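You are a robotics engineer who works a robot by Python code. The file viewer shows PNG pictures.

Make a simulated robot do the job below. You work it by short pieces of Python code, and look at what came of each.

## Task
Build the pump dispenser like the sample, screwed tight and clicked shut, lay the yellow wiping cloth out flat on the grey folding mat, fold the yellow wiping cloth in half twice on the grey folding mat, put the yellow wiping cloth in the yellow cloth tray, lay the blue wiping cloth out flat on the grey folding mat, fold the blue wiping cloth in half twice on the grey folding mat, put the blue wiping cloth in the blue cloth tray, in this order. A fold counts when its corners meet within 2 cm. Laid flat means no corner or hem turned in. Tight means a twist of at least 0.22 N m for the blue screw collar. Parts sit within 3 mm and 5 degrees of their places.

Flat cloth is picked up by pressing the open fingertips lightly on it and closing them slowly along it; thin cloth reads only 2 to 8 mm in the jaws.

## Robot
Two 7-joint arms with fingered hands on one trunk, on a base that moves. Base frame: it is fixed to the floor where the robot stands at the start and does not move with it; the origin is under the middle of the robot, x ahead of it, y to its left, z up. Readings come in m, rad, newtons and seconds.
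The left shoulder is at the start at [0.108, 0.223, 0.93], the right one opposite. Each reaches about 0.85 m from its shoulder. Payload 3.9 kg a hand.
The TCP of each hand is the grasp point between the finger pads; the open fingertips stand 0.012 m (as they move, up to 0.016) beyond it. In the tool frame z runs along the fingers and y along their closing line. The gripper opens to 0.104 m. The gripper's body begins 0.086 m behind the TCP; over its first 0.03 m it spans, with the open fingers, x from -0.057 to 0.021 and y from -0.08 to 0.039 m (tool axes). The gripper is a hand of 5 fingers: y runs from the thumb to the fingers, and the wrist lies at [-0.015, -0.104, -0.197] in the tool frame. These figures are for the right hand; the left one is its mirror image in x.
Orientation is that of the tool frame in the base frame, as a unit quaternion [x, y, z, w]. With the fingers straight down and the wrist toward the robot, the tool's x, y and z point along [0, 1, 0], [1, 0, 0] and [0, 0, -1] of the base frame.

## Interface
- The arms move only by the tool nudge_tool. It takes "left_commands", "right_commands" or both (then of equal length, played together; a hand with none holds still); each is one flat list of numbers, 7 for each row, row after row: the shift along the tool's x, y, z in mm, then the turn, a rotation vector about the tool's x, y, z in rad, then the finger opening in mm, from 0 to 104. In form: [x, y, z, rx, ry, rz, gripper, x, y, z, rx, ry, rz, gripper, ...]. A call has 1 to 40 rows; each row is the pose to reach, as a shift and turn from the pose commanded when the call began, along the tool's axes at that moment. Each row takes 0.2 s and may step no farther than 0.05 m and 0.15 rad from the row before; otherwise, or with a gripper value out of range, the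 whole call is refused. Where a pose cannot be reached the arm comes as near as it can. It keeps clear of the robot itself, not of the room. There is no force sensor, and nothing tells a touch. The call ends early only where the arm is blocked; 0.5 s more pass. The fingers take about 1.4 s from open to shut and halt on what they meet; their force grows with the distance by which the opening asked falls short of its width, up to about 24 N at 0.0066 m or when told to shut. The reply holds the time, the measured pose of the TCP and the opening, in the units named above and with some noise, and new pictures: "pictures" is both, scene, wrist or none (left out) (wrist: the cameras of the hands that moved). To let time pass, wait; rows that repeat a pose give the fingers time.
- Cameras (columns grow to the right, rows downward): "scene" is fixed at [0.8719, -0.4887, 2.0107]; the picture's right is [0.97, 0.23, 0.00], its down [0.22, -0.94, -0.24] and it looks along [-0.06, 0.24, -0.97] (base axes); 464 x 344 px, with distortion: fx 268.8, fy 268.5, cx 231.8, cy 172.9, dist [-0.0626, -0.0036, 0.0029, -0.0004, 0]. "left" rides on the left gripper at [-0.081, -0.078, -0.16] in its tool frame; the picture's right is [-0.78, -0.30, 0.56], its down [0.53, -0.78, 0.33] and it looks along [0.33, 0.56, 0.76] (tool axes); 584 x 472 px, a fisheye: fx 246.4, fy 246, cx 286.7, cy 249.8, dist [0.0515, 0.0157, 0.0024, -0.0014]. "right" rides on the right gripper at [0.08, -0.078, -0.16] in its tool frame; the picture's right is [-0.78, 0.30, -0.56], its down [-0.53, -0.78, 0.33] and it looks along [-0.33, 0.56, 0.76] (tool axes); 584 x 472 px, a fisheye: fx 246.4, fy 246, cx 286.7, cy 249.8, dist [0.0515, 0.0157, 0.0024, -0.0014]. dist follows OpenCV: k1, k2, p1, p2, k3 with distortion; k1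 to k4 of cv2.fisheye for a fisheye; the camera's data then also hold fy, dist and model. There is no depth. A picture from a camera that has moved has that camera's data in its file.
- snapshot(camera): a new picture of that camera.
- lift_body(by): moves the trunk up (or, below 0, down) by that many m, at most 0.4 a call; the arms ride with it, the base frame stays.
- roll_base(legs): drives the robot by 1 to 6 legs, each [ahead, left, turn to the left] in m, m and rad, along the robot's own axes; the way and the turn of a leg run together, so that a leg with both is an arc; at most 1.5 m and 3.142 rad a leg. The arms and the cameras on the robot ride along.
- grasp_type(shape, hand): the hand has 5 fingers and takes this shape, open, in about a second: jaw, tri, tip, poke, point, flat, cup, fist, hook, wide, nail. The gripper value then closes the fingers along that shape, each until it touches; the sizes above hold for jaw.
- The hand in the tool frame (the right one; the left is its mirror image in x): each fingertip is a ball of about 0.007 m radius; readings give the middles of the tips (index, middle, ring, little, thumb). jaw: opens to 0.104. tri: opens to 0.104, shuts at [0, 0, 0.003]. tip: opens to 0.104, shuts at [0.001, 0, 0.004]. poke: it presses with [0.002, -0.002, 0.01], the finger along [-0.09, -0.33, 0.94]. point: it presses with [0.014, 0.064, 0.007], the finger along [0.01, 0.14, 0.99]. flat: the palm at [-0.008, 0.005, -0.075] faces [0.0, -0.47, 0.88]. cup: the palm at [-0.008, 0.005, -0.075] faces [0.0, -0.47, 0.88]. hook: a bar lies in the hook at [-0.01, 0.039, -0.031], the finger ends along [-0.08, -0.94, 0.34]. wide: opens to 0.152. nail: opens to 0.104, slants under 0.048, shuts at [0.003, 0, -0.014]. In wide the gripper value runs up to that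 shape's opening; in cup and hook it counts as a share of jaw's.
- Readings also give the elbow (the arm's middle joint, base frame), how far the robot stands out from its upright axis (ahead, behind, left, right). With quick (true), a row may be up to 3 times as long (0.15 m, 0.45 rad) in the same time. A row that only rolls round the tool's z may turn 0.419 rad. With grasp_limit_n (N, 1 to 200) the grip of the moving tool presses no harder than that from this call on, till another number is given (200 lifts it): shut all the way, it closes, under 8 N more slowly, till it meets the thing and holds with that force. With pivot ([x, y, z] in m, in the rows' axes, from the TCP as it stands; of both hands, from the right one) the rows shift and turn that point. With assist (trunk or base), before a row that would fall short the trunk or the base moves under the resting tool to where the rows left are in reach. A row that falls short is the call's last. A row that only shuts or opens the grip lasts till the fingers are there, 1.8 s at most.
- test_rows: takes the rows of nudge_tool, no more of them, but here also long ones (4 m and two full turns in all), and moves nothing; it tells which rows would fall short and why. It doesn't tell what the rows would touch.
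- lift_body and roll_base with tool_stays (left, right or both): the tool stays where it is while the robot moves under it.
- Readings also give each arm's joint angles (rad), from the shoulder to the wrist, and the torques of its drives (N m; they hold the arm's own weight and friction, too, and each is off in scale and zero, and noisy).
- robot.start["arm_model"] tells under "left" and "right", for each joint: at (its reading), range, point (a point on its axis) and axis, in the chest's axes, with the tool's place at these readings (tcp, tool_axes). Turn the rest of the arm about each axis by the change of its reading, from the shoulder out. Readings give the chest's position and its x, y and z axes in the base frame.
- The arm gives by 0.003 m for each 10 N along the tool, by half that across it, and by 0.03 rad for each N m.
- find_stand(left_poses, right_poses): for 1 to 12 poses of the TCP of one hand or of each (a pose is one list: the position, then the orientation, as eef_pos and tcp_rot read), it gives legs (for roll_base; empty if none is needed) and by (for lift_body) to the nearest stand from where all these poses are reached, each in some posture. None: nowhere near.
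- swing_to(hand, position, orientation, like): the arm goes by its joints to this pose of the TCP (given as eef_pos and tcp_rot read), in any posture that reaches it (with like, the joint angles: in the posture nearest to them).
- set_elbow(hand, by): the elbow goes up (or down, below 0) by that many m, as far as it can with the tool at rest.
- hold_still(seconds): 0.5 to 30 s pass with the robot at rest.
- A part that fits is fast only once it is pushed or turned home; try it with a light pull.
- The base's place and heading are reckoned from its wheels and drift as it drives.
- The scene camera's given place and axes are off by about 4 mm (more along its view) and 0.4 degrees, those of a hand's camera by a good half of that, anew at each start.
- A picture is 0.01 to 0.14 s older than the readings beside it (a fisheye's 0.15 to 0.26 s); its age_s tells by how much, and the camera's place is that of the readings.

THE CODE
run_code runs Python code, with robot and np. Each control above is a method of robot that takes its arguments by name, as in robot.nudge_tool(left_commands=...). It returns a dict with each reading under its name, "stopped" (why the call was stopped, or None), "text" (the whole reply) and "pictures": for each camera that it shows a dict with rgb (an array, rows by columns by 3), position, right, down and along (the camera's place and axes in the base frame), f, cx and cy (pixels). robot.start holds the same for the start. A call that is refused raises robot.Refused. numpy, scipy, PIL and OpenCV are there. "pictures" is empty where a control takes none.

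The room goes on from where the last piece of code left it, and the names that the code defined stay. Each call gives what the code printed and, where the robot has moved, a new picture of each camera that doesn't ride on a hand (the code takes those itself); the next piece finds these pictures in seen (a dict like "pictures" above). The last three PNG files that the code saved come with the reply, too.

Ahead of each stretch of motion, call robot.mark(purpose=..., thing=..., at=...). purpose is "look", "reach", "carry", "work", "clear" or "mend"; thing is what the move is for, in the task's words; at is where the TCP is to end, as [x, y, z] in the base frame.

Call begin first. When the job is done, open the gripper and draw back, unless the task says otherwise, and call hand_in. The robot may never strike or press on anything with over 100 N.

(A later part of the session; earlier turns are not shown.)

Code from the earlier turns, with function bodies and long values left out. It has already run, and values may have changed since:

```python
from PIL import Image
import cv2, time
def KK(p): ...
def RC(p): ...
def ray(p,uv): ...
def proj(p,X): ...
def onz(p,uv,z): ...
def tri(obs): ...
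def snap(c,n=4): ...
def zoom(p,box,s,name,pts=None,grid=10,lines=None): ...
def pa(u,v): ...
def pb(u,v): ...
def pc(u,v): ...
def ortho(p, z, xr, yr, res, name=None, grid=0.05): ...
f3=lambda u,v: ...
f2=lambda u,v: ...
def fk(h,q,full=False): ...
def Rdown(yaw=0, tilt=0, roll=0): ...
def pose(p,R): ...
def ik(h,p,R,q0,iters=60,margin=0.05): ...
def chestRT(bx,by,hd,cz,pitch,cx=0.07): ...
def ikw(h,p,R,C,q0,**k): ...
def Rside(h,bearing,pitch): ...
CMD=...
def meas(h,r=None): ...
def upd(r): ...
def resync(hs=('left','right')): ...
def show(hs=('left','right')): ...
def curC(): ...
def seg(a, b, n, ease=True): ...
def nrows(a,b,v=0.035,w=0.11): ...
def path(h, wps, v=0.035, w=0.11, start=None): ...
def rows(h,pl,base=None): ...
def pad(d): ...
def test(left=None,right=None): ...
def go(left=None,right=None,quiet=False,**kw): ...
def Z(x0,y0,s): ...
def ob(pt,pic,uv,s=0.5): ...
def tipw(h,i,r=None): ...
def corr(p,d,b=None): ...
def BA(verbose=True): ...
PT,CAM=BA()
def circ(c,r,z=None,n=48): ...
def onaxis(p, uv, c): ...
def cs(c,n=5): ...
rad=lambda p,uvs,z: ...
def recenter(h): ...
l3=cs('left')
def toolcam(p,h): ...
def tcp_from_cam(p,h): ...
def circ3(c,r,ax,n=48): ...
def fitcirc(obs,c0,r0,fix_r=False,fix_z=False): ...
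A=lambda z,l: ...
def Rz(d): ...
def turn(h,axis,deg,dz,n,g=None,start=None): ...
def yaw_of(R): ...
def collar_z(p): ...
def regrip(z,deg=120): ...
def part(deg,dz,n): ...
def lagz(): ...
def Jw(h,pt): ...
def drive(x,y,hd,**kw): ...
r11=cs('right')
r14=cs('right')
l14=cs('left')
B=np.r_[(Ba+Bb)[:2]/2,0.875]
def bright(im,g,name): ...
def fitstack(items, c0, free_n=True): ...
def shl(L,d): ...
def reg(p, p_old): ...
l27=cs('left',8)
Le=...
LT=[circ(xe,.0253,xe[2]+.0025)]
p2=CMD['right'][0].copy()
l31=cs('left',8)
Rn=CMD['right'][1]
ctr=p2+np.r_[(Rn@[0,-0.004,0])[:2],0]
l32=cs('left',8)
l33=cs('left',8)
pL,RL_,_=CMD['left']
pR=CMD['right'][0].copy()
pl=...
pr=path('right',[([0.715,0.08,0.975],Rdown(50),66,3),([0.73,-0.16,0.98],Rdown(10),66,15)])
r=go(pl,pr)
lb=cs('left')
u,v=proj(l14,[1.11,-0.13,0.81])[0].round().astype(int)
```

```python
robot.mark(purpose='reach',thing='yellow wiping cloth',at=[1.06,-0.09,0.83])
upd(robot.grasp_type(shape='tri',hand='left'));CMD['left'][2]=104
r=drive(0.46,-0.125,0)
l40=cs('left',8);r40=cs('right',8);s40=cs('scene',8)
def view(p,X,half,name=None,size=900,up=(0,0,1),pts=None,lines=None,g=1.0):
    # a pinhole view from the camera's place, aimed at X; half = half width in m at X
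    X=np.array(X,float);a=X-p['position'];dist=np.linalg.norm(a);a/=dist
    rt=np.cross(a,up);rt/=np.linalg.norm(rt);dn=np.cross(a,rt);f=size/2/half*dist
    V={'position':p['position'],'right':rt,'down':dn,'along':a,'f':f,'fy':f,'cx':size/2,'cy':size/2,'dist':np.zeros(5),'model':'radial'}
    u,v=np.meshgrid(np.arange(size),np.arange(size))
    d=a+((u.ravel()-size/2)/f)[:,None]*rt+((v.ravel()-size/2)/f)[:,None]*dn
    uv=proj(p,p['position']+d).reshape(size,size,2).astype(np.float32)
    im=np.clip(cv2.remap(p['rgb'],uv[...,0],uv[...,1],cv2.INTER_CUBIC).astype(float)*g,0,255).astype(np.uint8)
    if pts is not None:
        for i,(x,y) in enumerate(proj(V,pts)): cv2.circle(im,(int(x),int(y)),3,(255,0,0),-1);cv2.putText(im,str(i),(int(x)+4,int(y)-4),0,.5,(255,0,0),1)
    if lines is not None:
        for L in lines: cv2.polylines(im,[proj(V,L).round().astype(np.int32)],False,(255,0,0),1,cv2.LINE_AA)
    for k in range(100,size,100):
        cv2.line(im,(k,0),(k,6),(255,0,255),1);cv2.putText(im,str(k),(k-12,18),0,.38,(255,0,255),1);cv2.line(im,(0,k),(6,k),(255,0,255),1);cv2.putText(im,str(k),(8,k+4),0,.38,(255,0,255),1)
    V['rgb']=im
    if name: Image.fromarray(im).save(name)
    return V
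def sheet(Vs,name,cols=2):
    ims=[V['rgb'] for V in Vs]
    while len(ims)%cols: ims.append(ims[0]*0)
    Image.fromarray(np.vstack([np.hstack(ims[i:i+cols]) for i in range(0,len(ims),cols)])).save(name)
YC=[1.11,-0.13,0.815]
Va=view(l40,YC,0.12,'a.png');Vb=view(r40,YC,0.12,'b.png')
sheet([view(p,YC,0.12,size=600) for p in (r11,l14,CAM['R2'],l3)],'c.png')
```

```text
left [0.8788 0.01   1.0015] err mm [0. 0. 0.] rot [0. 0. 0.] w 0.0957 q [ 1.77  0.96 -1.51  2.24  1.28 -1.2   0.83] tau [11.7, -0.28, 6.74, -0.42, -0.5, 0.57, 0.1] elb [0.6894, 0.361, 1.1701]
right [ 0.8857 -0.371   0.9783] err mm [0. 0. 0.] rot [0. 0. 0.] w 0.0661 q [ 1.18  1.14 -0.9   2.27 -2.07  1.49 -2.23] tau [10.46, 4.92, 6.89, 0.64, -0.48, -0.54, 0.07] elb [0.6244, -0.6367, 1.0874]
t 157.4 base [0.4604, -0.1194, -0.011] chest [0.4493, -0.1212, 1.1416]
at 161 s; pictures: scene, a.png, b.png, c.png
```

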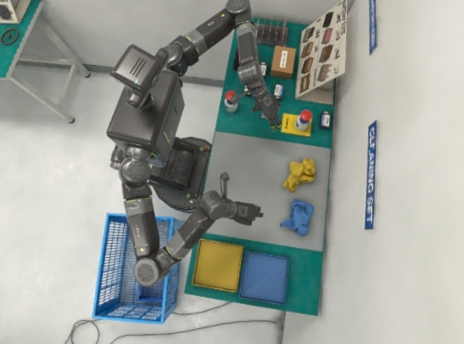

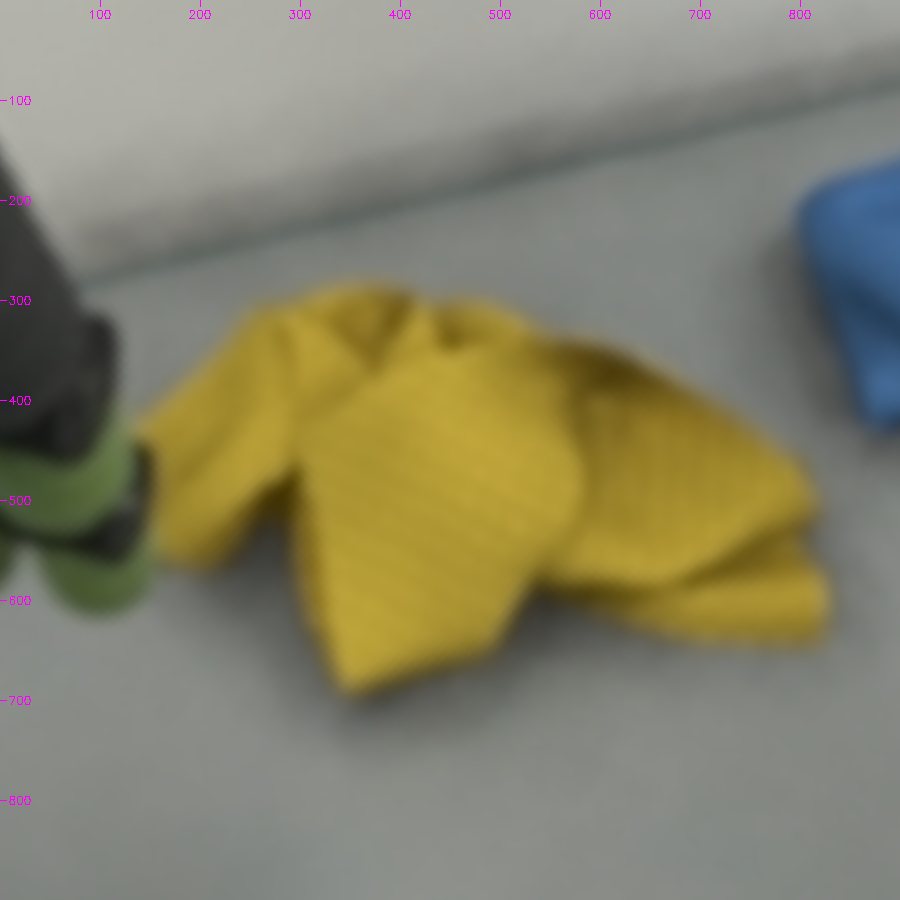

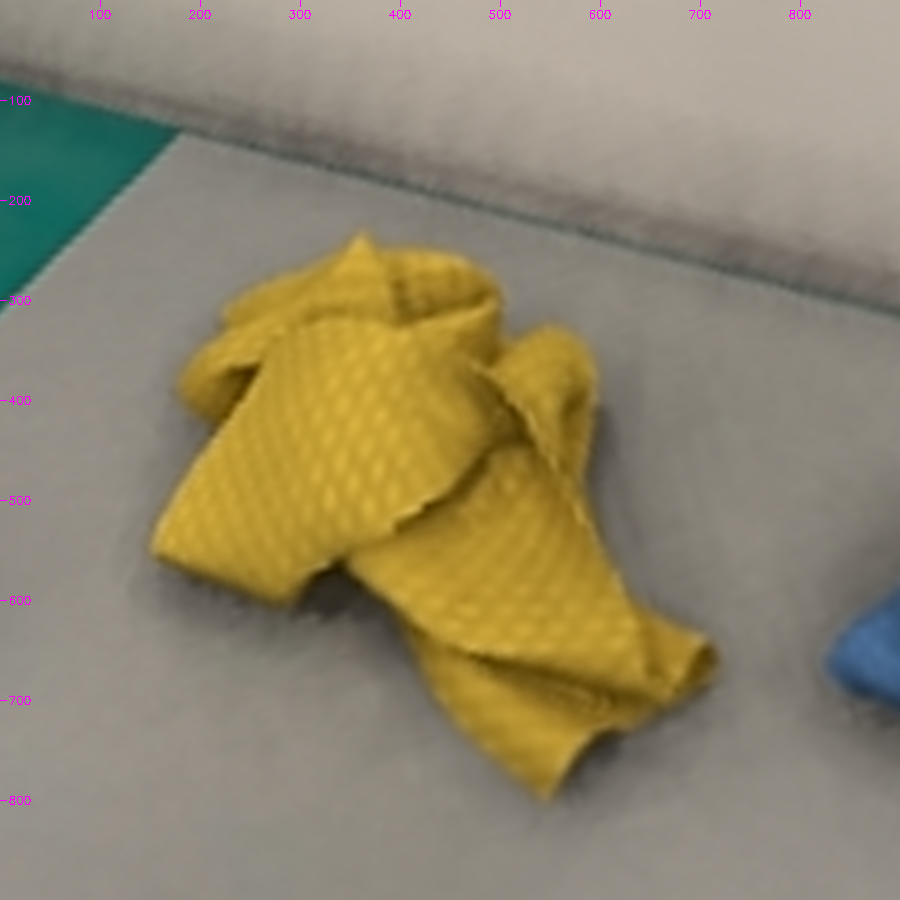

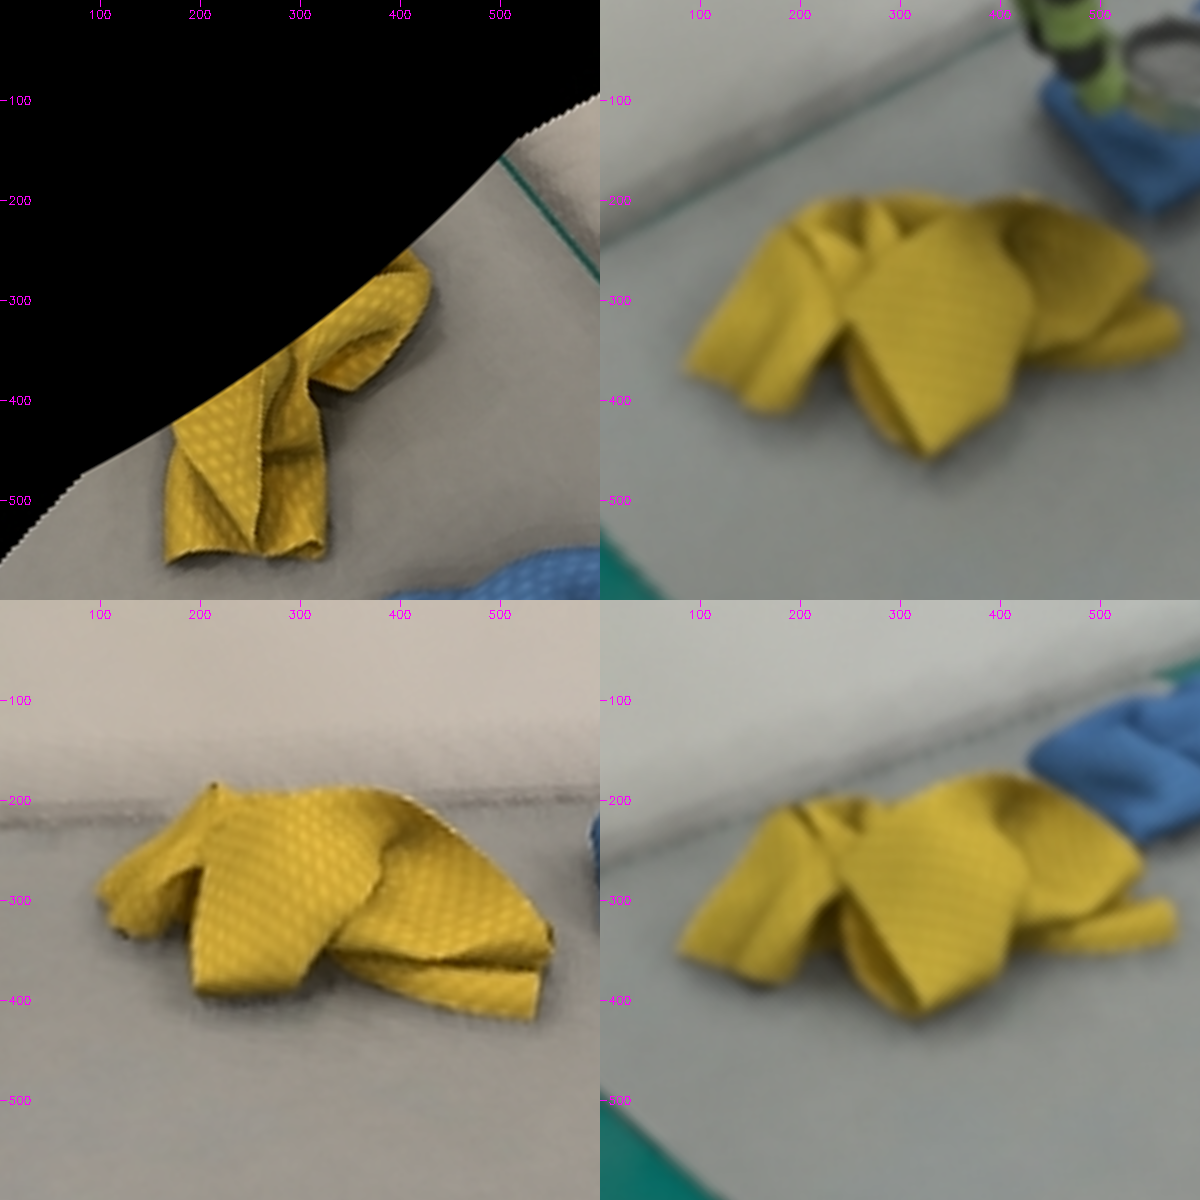

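```python
print(tri([(Vb,np.array([655,690.])),(Va,np.array([815,505.]))]))
pr=path('right',[([1.075,-0.255,0.89],Rdown(5),50,7)])
t=test(right=pr);r=go(right=pr)
r41=cs('right',8)
Vc=view(r41,YC,0.115,'a.png',size=1100)
```

```text
(array([ 1.058 , -0.2116,  0.8181]), [array([ 0.9, -2.6]), array([0.7, 2.3])])
every row is in reach
right fingertips at the last pose, as now bent (base frame): [[1.112, -0.242, 0.887], [1.114, -0.26, 0.887], [1.069, -0.28, 0.947], [1.068, -0.291, 0.953], [1.032, -0.258, 0.888]]
right [ 1.0722 -0.2544  0.8923] err mm [-2.8  0.6  2.3] rot [ 0.     0.    -0.001] w 0.0505 q [ 1.24  0.52 -1.12  1.5  -2.38  1.31 -2.36] tau [17.02, 2.36, 7.54, 2.55, -0.35, -0.58, 0.05] elb [0.7607, -0.4903, 1.0346]
t 165.3 base [0.4604, -0.1194, -0.011] chest [0.4497, -0.1181, 1.1411]
at 166 s; pictures: scene, a.png
```

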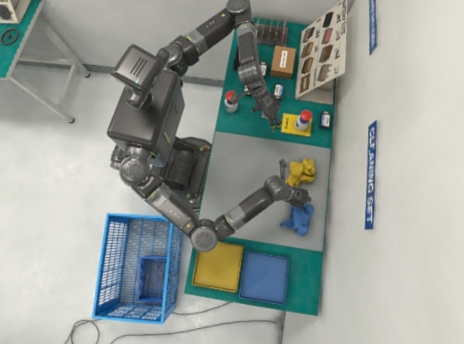

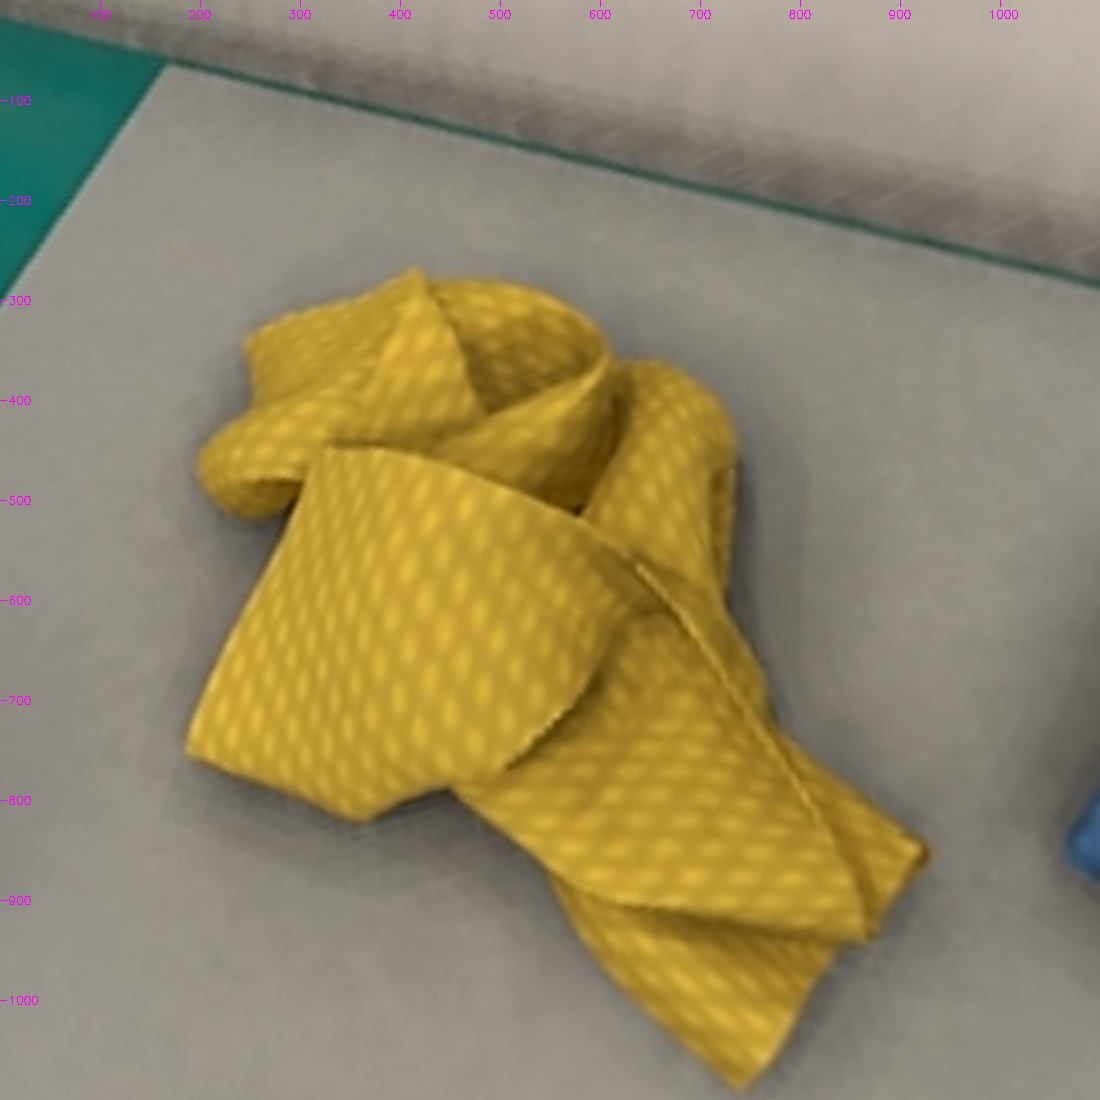

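```python
V14=view(l14,YC,0.12,size=600);VR2=view(CAM['R2'],YC,0.12,size=600)
N=lambda *a:np.array(a,float)
F={}
for k,o in {'corner':[(Vc,N(325,447)),(Va,N(300,435)),(V14,N(245,300))],
 'nearL':[(Vc,N(188,750)),(Va,N(350,695)),(Vb,N(152,550))],
 'nearR':[(Vc,N(365,820)),(Va,N(495,655)),(Vb,N(290,602))],
 'peak':[(Vc,N(418,268)),(Va,N(290,305)),(Vb,N(362,232))],
 'tipR':[(Vc,N(875,937)),(Va,N(815,505)),(Vb,N(657,690))],
 'tipN':[(Vc,N(742,1090)),(Va,N(820,645)),(Vb,N(547,798))],
 'tipF':[(Vc,N(930,853)),(Vb,N(718,655))],
 'leftF':[(Vc,N(245,343)),(Vb,N(222,315))],
 'ridge':[(Vc,N(638,562)),(Vb,N(478,365)),(Va,N(555,345))],
 'loop':[(Vc,N(608,360)),(Vb,N(498,298)),(Va,N(420,295))]}.items():
    F[k],e=tri(o);print(k,F[k],e)
Vd=view(r41,F['corner'],0.06,'a.png',size=900,g=1.2)
sheet([view(p,F['corner'],0.06,size=600,pts=[F['corner']],g=1.2) for p in (r40,l14,CAM['R2'],l40)],'b.png')
```

```text
corner [ 1.0952 -0.0894  0.8487] [array([-5.7,  6.7]), array([10.3, -8.5]), array([-6.3,  3.3])]
nearL [ 1.0418 -0.0819  0.8139] [array([-2.9,  5.4]), array([-4.9, -7. ]), array([1.9, 4.4])]
nearR [ 1.0441 -0.1195  0.8116] [array([2.3, 0.8]), array([-2.1, -5.7]), array([-3.4,  4.9])]
peak [ 1.1317 -0.0931  0.8598] [array([-3.2, 12.6]), array([-5. , -7.5]), array([ 3.4, -0.1])]
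tipR [ 1.0579 -0.2124  0.8182] [array([-5.6, -4.1]), array([3.9, 1.7]), array([ 2. , -1.2])]
tipN [ 1.0267 -0.1998  0.8045] [array([-5.6, -1.4]), array([ 0.7, -3. ]), array([1.8, 3.2])]
tipF [ 1.0777 -0.2196  0.8137] [array([-0.,  0.]), array([ 0., -0.])]
leftF [ 1.1392 -0.0384  0.806 ] [array([-3.9, -0.3]), array([3. , 0.6])]
ridge [ 1.0874 -0.1511  0.8665] [array([-20.7, -12.4]), array([ 6.2, 10. ]), array([ 7. , -5.2])]
loop [ 1.137  -0.1305  0.8474] [array([-3.5, -0.6]), array([1.8, 1.2]), array([ 0.4, -1. ])]
at 166 s; pictures: a.png, b.png
```

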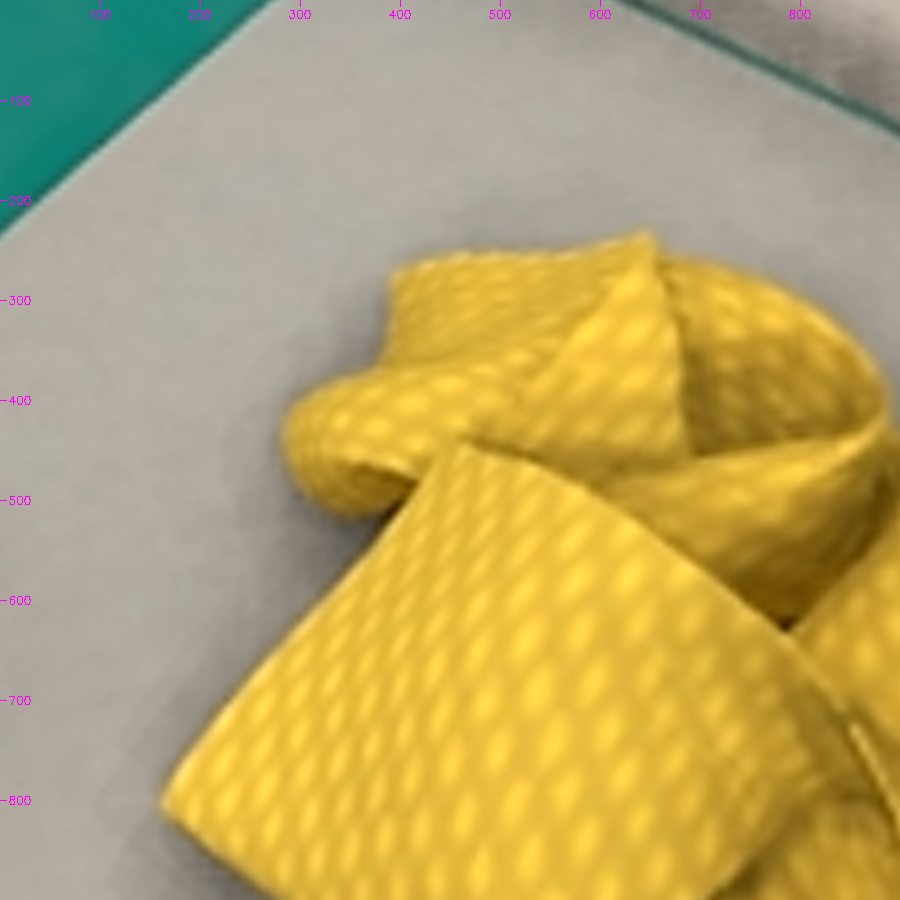

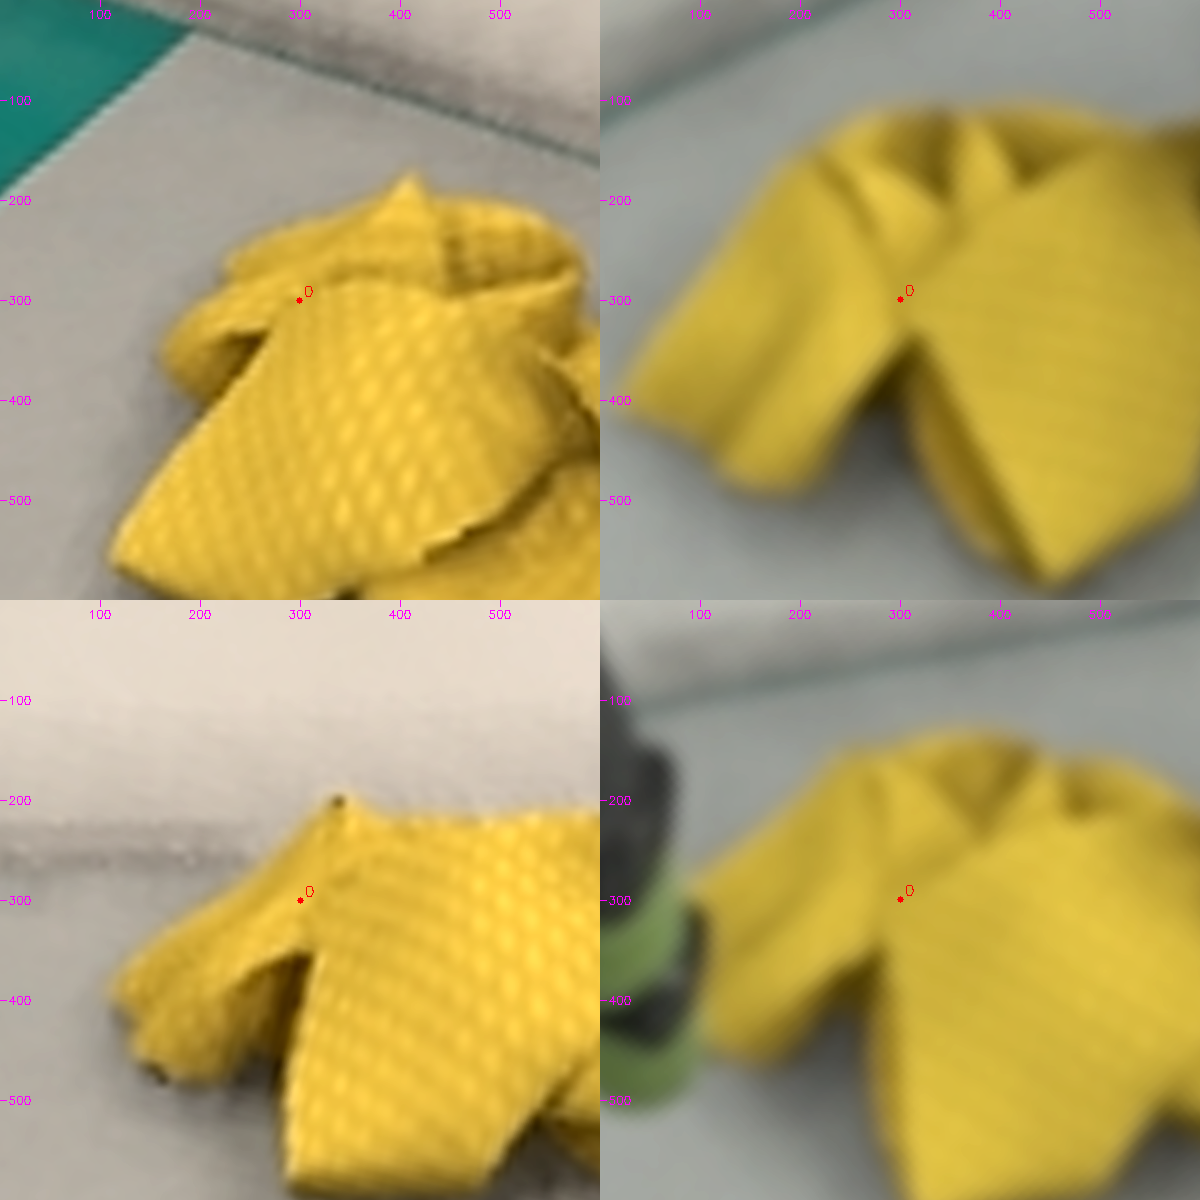

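```python
CMD['right'][0]=CMD['right'][0]+[-0.002,0.0005,0.0015]
robot.mark(purpose='reach',thing='corner of the yellow wiping cloth',at=[1.092,-0.108,0.85])
r=go(right=path('right',[([1.088,-0.15,0.905],Rdown(5),40,3),([1.09,-0.125,0.895],None,36,2)]))
r42=cs('right',8)
Ve=view(r42,F['corner'],0.06,'a.png',size=900,g=1.3,pts=[F['corner'],F['peak'],F['loop']])
```

```text
right [ 1.0897 -0.1241  0.8934] err mm [-0.3  0.9 -1.6] rot [ 0.     0.    -0.001] w 0.0366 q [ 1.35  0.18 -1.24  1.23 -2.43  1.31 -2.23] tau [18.37, 0.41, 7.11, 3.07, -0.6, -0.47, 0.1] elb [0.8002, -0.3873, 1.0543]
t 168.2 base [0.4604, -0.1194, -0.011] chest [0.4501, -0.1182, 1.1419]
at 169 s; pictures: scene, a.png
```

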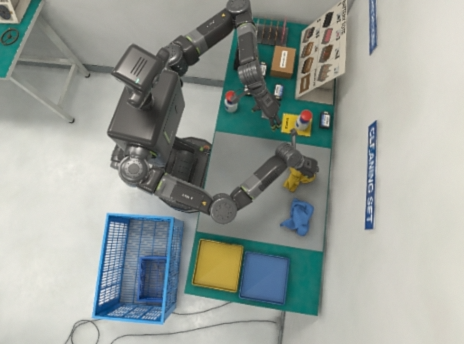

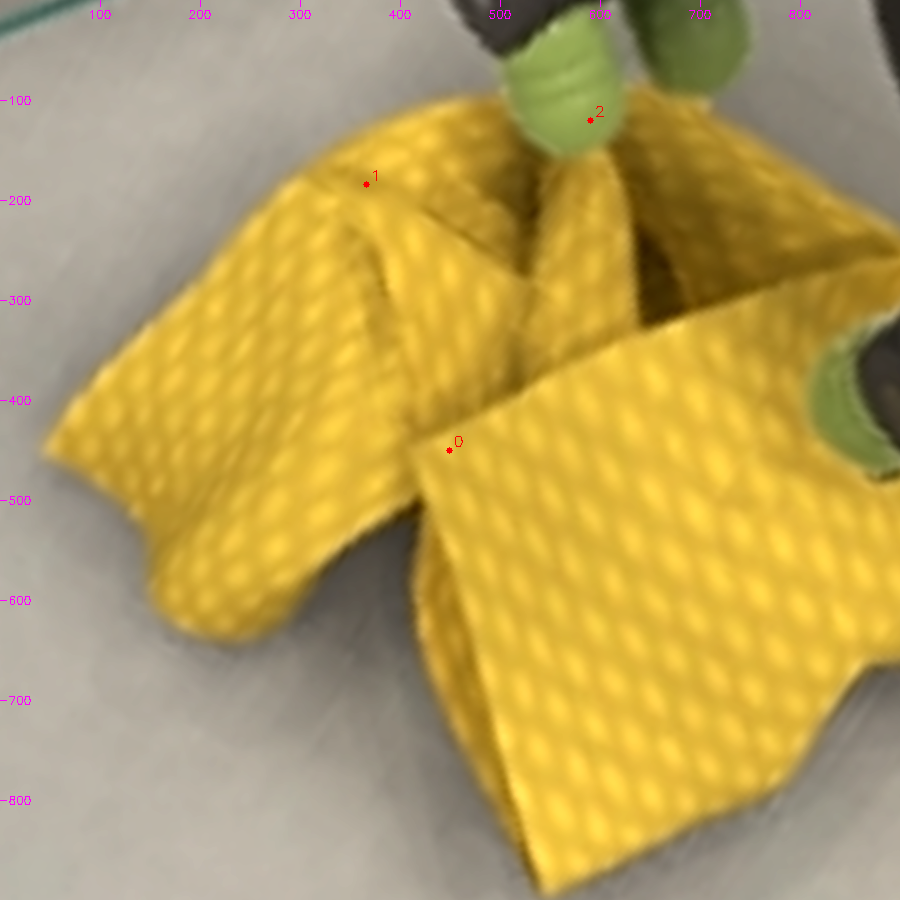

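```python
def curve3(VA,ptsA,others):
    # for each pixel in view A, the depth at which it falls on the polylines of the other views
    out=[]
    for uv in ptsA:
        d=ray(VA,uv)[0];ts=np.arange(0.08,0.7,0.0005);X=VA['position']+ts[:,None]*d;X=X[(X[:,2]>0.795)];cost=0
        for V,pl_ in others:
            pl_=np.array(pl_,float);Q=np.vstack([np.linspace(pl_[i],pl_[i+1],30) for i in range(len(pl_)-1)])
            cost=cost+(np.linalg.norm(proj(V,X)[:,None]-Q[None],axis=2).min(1)/V['f']*np.linalg.norm(X-V['position'],axis=1))**2
        i=np.argmin(cost);out.append(np.r_[X[i],np.sqrt(cost[i])])
    return np.array(out)
Vl=view(l40,F['corner'],0.06,size=600);Vr=view(r40,F['corner'],0.06,size=600)
print(tri([(Ve,N(412,447)),(Vd,N(465,443))]))
print(curve3(Ve,[(412,447),(520,388),(620,335),(750,295),(880,258)],[(Vl,[(280,310),(380,245),(470,218),(530,205)]),(Vd,[(465,443),(560,470),(680,550),(790,630),(860,710)]),(Vr,[(320,285),(380,280),(450,297),(540,345)])]))
print('fold2',tri([(Ve,N(530,278)),(Vd,N(692,455))]),'valley',tri([(Ve,N(520,380)),(Vd,N(610,485))]))
print('left hem',curve3(Ve,[(435,510),(470,620),(510,770),(545,892)],[(Vd,[(465,443),(400,510),(280,650),(160,803)])]))
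```

```text
(array([ 1.1018, -0.0865,  0.8402]), [array([-0.4, -1.5]), array([-1. ,  1.1])])
[[ 1.1005 -0.086   0.8426  0.0057]
 [ 1.0963 -0.0999  0.8565  0.0011]
 [ 1.0954 -0.1134  0.8624  0.0012]
 [ 1.091  -0.1289  0.8685  0.0004]
 [ 1.0844 -0.1411  0.8791  0.0105]]
fold2 (array([ 1.1191, -0.1125,  0.8422]), [array([-0.5, -2.1]), array([-1.5,  1.7])]) valley (array([ 1.1081, -0.1056,  0.8385]), [array([ -3. , -13.8]), array([-10.1,  10.7])])
left hem [[ 1.0922 -0.0858  0.8384  0.0002]
 [ 1.0775 -0.0846  0.8328  0.0004]
 [ 1.0588 -0.0824  0.8219  0.0004]
 [ 1.0432 -0.0809  0.813   0.0004]]
at 169 s; pictures: none, as the robot has not moved
```

```python
pr=path('right',[([1.093,-0.108,0.875],Rdown(3,-10),28,3),([1.089,-0.107,0.8525],Rdown(3,-12),27,3)])
t=test(right=pr);r=go(right=pr)
r43=cs('right',4)
r=go(right=path('right',[(None,None,0,1)]),grasp_limit_n=200);print(r['right_fingertips'])
r44=cs('right',4)
sheet([view(p,[1.089,-0.107,0.85],0.05,size=700,g=1.3) for p in (r43,r44)],'a.png')
```

```text
every row is in reach
right fingertips at the last pose, as now bent (base frame): [[1.112, -0.097, 0.842], [1.113, -0.115, 0.842], [1.095, -0.132, 0.907], [1.096, -0.143, 0.913], [1.063, -0.108, 0.854]]
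right [ 1.0892 -0.1064  0.8513] err mm [ 0.2  0.6 -1.2] rot [-0.    -0.003 -0.001] w 0.0286 q [ 1.36  0.01 -1.24  0.88 -2.3   1.31 -2.37] tau [19.42, 0.41, 5.26, 3.13, -0.3, -0.36, 0.08] elb [0.8026, -0.3311, 1.0561]
t 173.3 base [0.4604, -0.1194, -0.011] chest [0.4501, -0.1179, 1.1419]
right [ 1.0893 -0.1065  0.8513] err mm [ 0.3  0.5 -1.2] rot [-0.    -0.003 -0.001] w 0.0152 q [ 1.36  0.01 -1.24  0.88 -2.3   1.31 -2.37] tau [19.71, -0.15, 5.25, 2.78, -0.29, -0.34, 0.07] elb [0.8026, -0.3311, 1.0561]
t 174.6 base [0.4604, -0.1194, -0.011] chest [0.4502, -0.1178, 1.1419]
[[0.0083, 0.0133, 0.0041], [-0.0093, 0.0123, 0.0041], [-0.0247, -0.0068, -0.0549], [-0.0359, -0.0082, -0.062], [0.0002, -0.016, 0.003]]
at 175 s; pictures: scene, a.png
```

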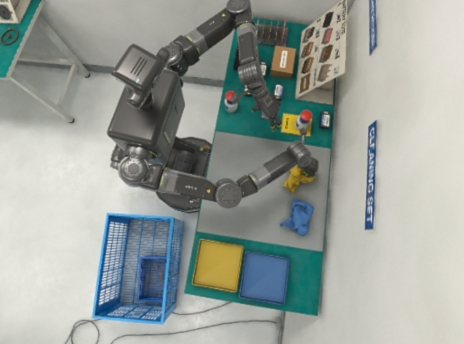

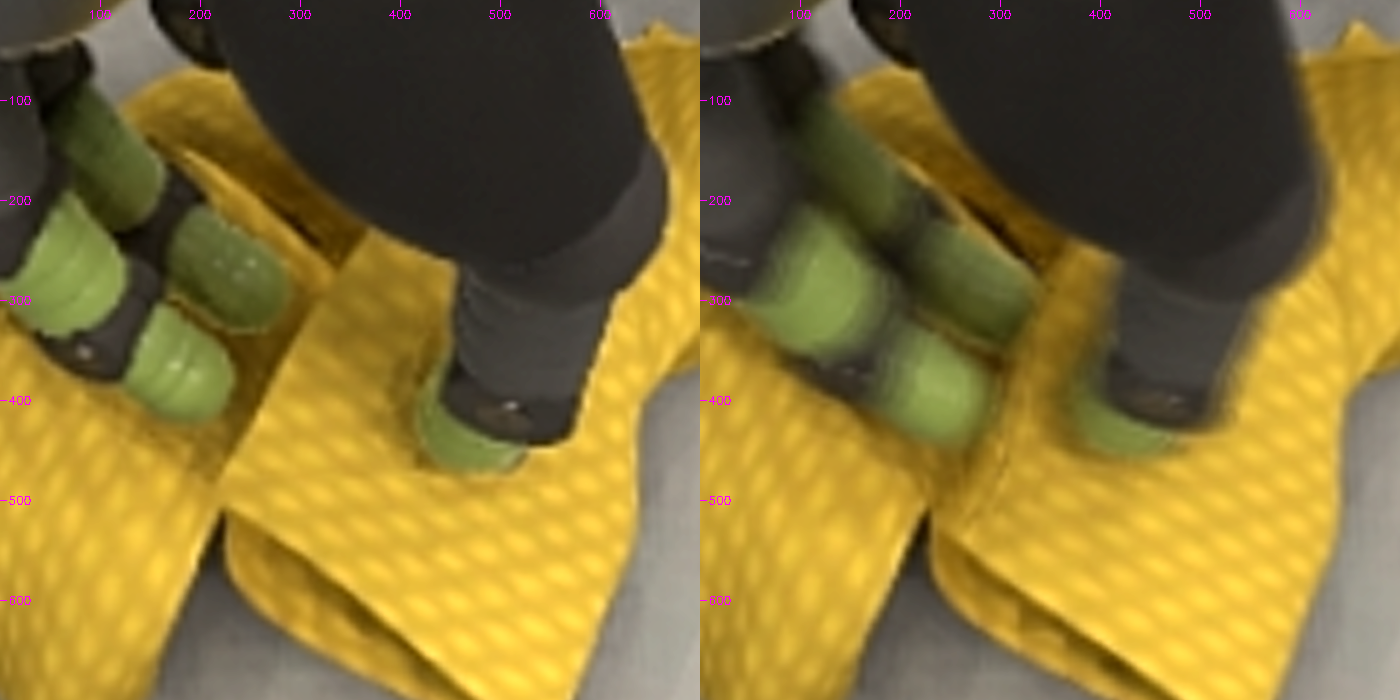

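```python
r=go(right=path('right',[(None,None,0,2)]));print(r['right_fingertips'])
r45=cs('right',3);l45=cs('left',3)
sheet([view(p,[1.089,-0.107,0.85],0.05,size=700,g=1.3) for p in (r45,l45)],'a.png')
```

```text
right [ 1.0893 -0.1065  0.8513] err mm [ 0.3  0.5 -1.2] rot [-0.     0.    -0.001] w 0.0001 q [ 1.36  0.01 -1.24  0.88 -2.3   1.32 -2.37] tau [19.7, -0.16, 5.37, 2.95, -0.27, -0.37, 0.07] elb [0.8026, -0.3311, 1.0561]
t 177.8 base [0.4604, -0.1194, -0.011] chest [0.4502, -0.1178, 1.1419]
[[0.0095, -0.0018, 0.0034], [-0.0091, -0.0003, 0.0039], [-0.0253, -0.0049, -0.0659], [-0.037, -0.0053, -0.0711], [-0.0001, -0.005, 0.0033]]
at 179 s; pictures: scene, a.png
```

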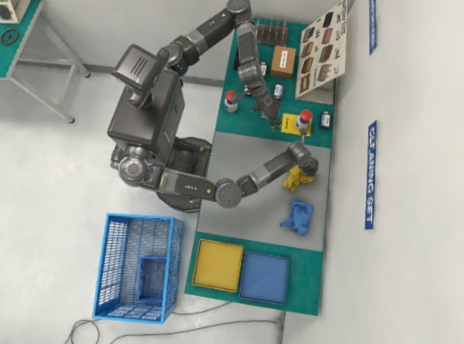

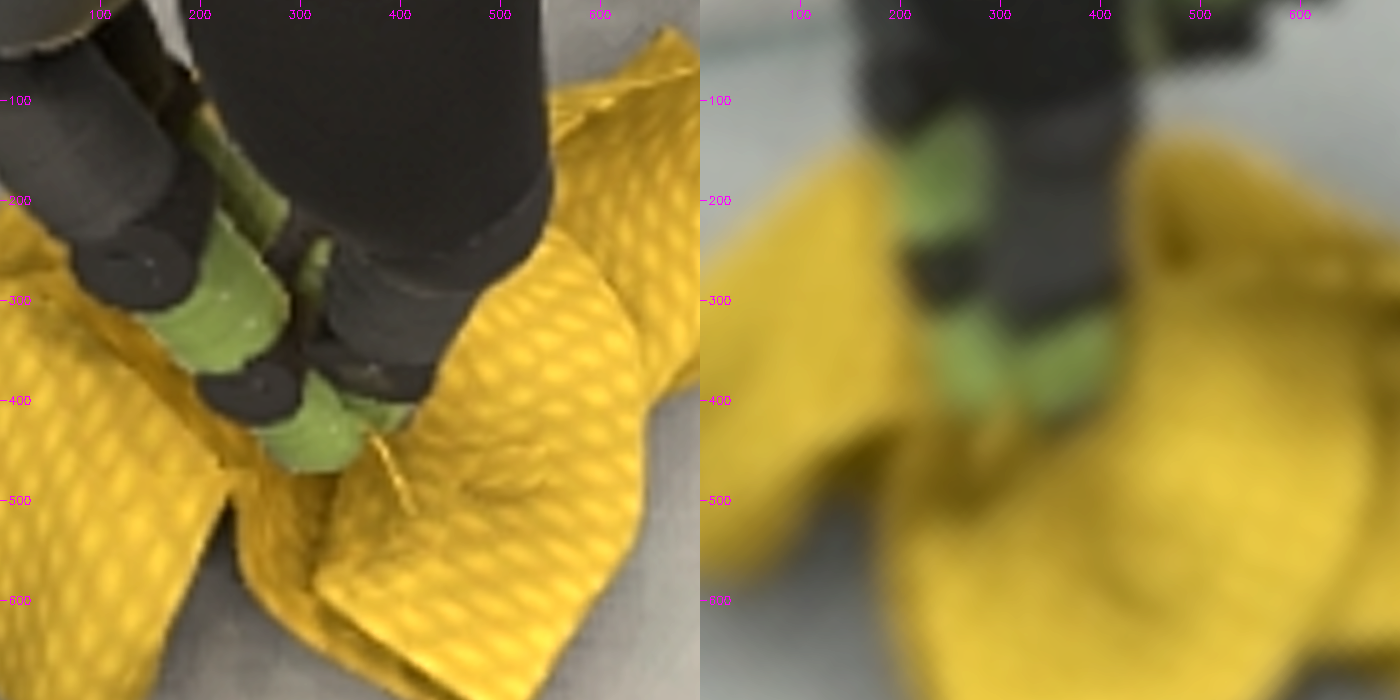

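```python
robot.mark(purpose='work',thing='yellow wiping cloth, lifted to unfold it',at=[0.92,-0.2,1.17])
r=go(right=path('right',[([1.075,-0.11,0.90],Rdown(3,-5),0,3),([1.03,-0.125,0.99],Rdown(5,10),0,4)]));print(r['right_fingertips'])
r46=cs('right',3);l46=cs('left',3)
sheet([view(p,[1.04,-0.125,0.9],0.16,size=700,g=1.1) for p in (r46,l46)],'a.png')
```

```text
right [ 1.0313 -0.1225  0.9879] err mm [ 1.3  2.5 -2.1] rot [-0.002  0.001 -0.001] w 0.0001 q [ 1.42  0.3  -1.22  1.67 -2.51  1.53 -2.04] tau [17.47, 1.14, 7.43, 1.78, -0.77, -0.36, 0.15] elb [0.7974, -0.4276, 1.0795]
t 180.7 base [0.4604, -0.1194, -0.011] chest [0.4497, -0.1183, 1.1423]
[[0.0095, -0.0018, 0.0034], [-0.0091, -0.0003, 0.0039], [-0.0253, -0.0049, -0.0659], [-0.037, -0.0053, -0.0711], [-0.0001, -0.005, 0.0033]]
at 182 s; pictures: scene, a.png
```

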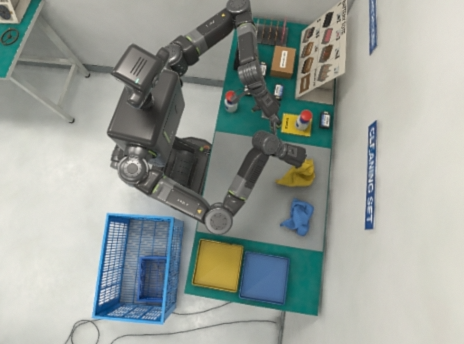

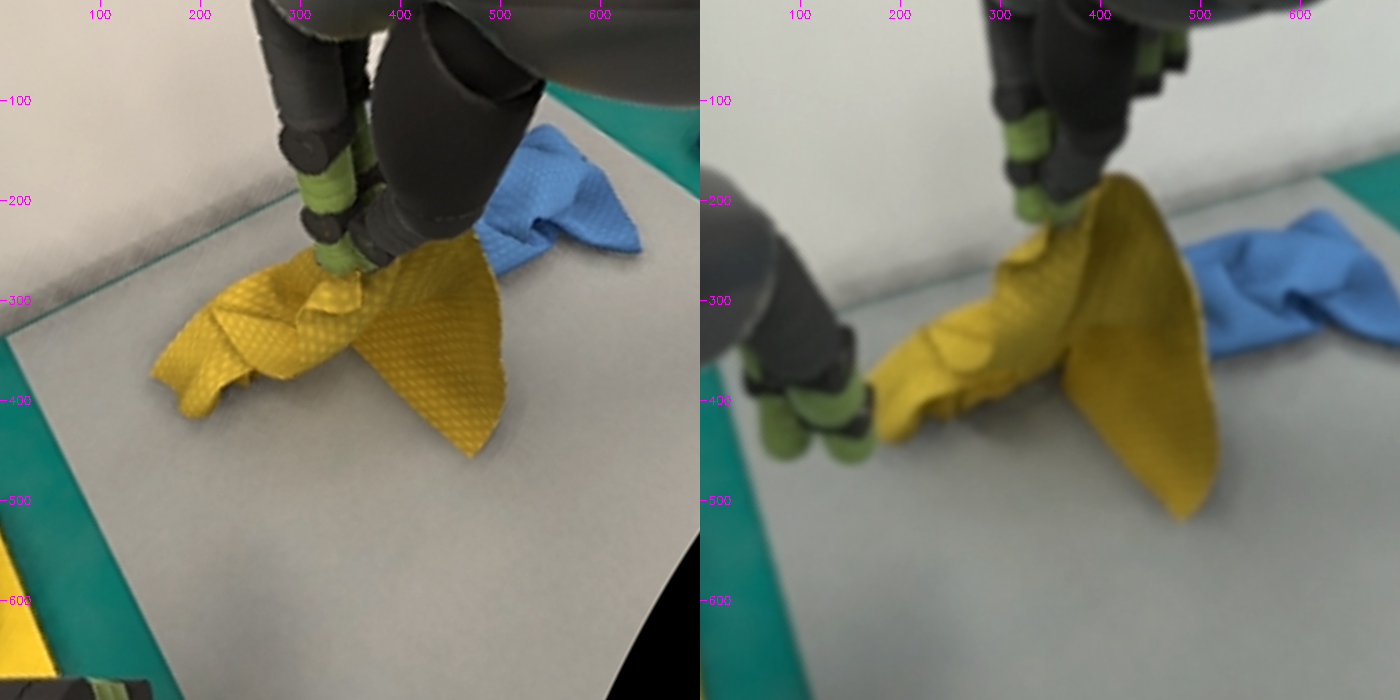

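```python
print(tri([(view(r46,[1.04,-0.125,0.9],0.16,size=700),N(472,457)),(view(l46,[1.04,-0.125,0.9],0.16,size=700),N(483,520))]))
pr=path('right',[([0.99,-0.17,1.10],Rdown(10,25),0,5),([0.94,-0.22,1.19],Rdown(15,38),0,6)])
t=test(right=pr);r=go(right=pr);print(r['right_fingertips'])
time.sleep(1.5)
r47=cs('right',3);l47=cs('left',3);s47=cs('scene',3)
T=[0.94,-0.22,1.0]
Va=view(l47,T,0.23,'a.png');Vb=view(r47,T,0.16,'b.png');Vs=view(s47,T,0.16,'c.png',size=600,up=(1,0,0))
```

```text
(array([ 0.9892, -0.1765,  0.8092]), [array([ 0.8, -0.4]), array([-1. ,  0.4])])
every row is in reach
right fingertips at the last pose, as now bent (base frame): [[0.938, -0.211, 1.186], [0.944, -0.228, 1.185], [0.904, -0.255, 1.238], [0.904, -0.268, 1.242], [0.938, -0.22, 1.184]]
right [ 0.9405 -0.2202  1.1882] err mm [ 0.5 -0.2 -1.8] rot [-0.    -0.002  0.001] w 0.0001 q [ 1.58  0.74 -0.94  2.28 -2.42  1.49 -2.09] tau [12.61, 1.51, 6.7, -0.88, -0.92, -0.56, 0.13] elb [0.7369, -0.557, 1.1384]
t 186.3 base [0.4604, -0.1194, -0.011] chest [0.4486, -0.12, 1.1426]
[[0.0095, -0.0018, 0.0034], [-0.0091, -0.0003, 0.0039], [-0.0253, -0.0049, -0.0659], [-0.037, -0.0053, -0.0711], [0.0006, -0.0045, 0.003]]
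at 189 s; pictures: scene, a.png, b.png, c.png
```

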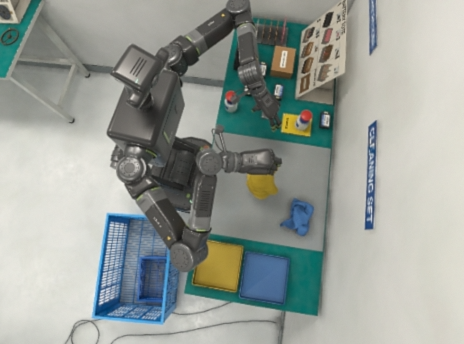

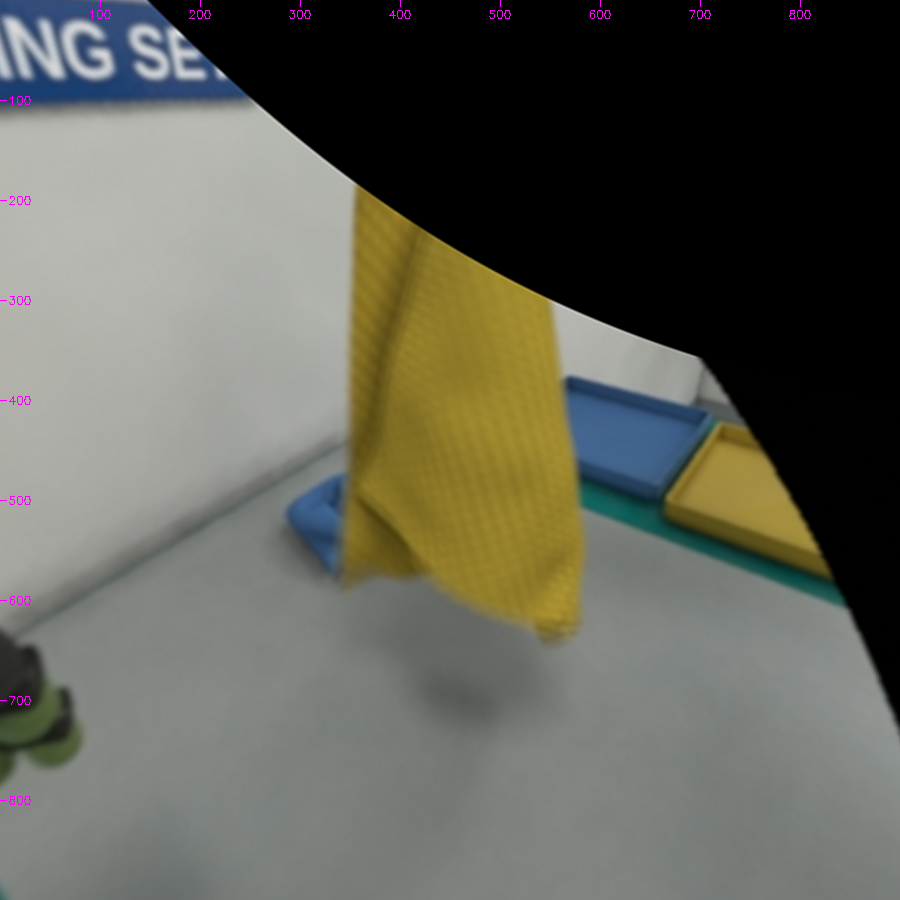

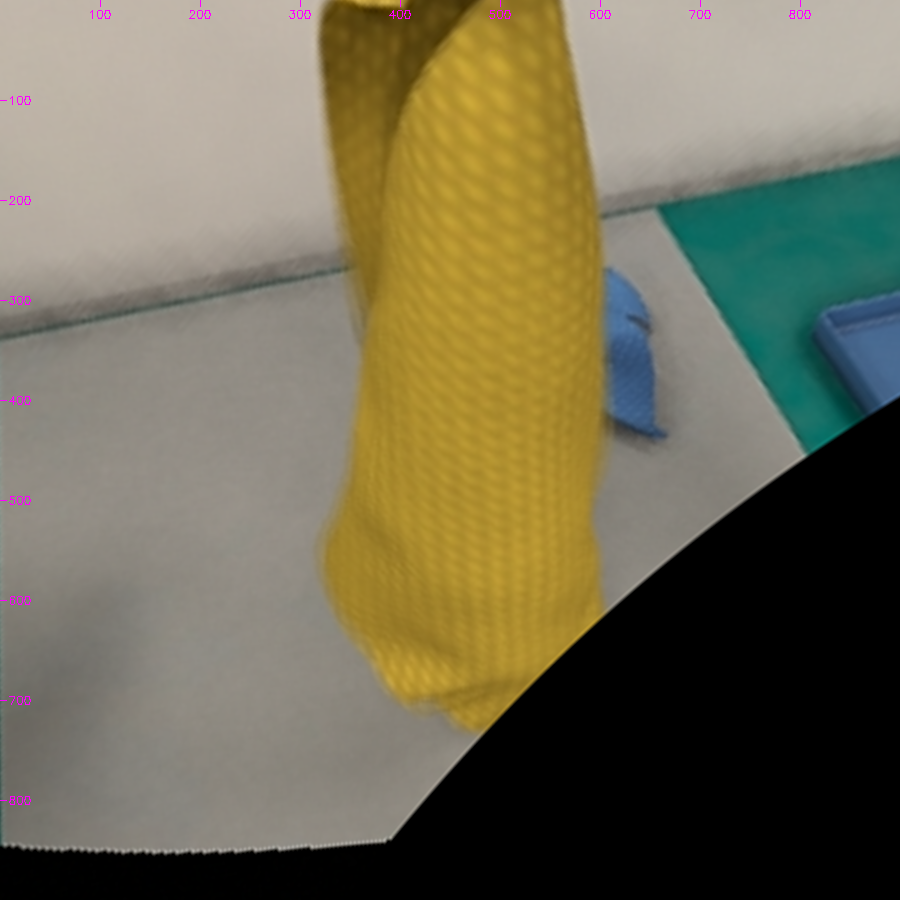

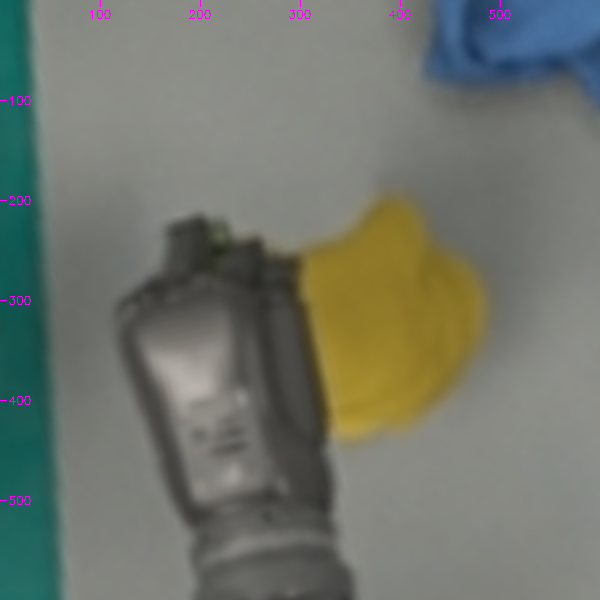

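```python
upd(robot.hold_still(seconds=1.5))
r47=cs('right',1);l47=cs('left',1);s47=cs('scene',2)
T=[0.93,-0.23,0.95]
Va=view(l47,T,0.12,'a.png');Vb=view(r47,[0.94,-0.22,1.08],0.16,'b.png');Vs=view(s47,T,0.13,'c.png',size=600,up=(1,0,0))
print(l47['position'],r47['position'])
```

```text
[ 0.7718 -0.0192  1.1604] [ 0.7644 -0.1823  1.2672]
at 193 s; pictures: scene, a.png, b.png, c.png
```

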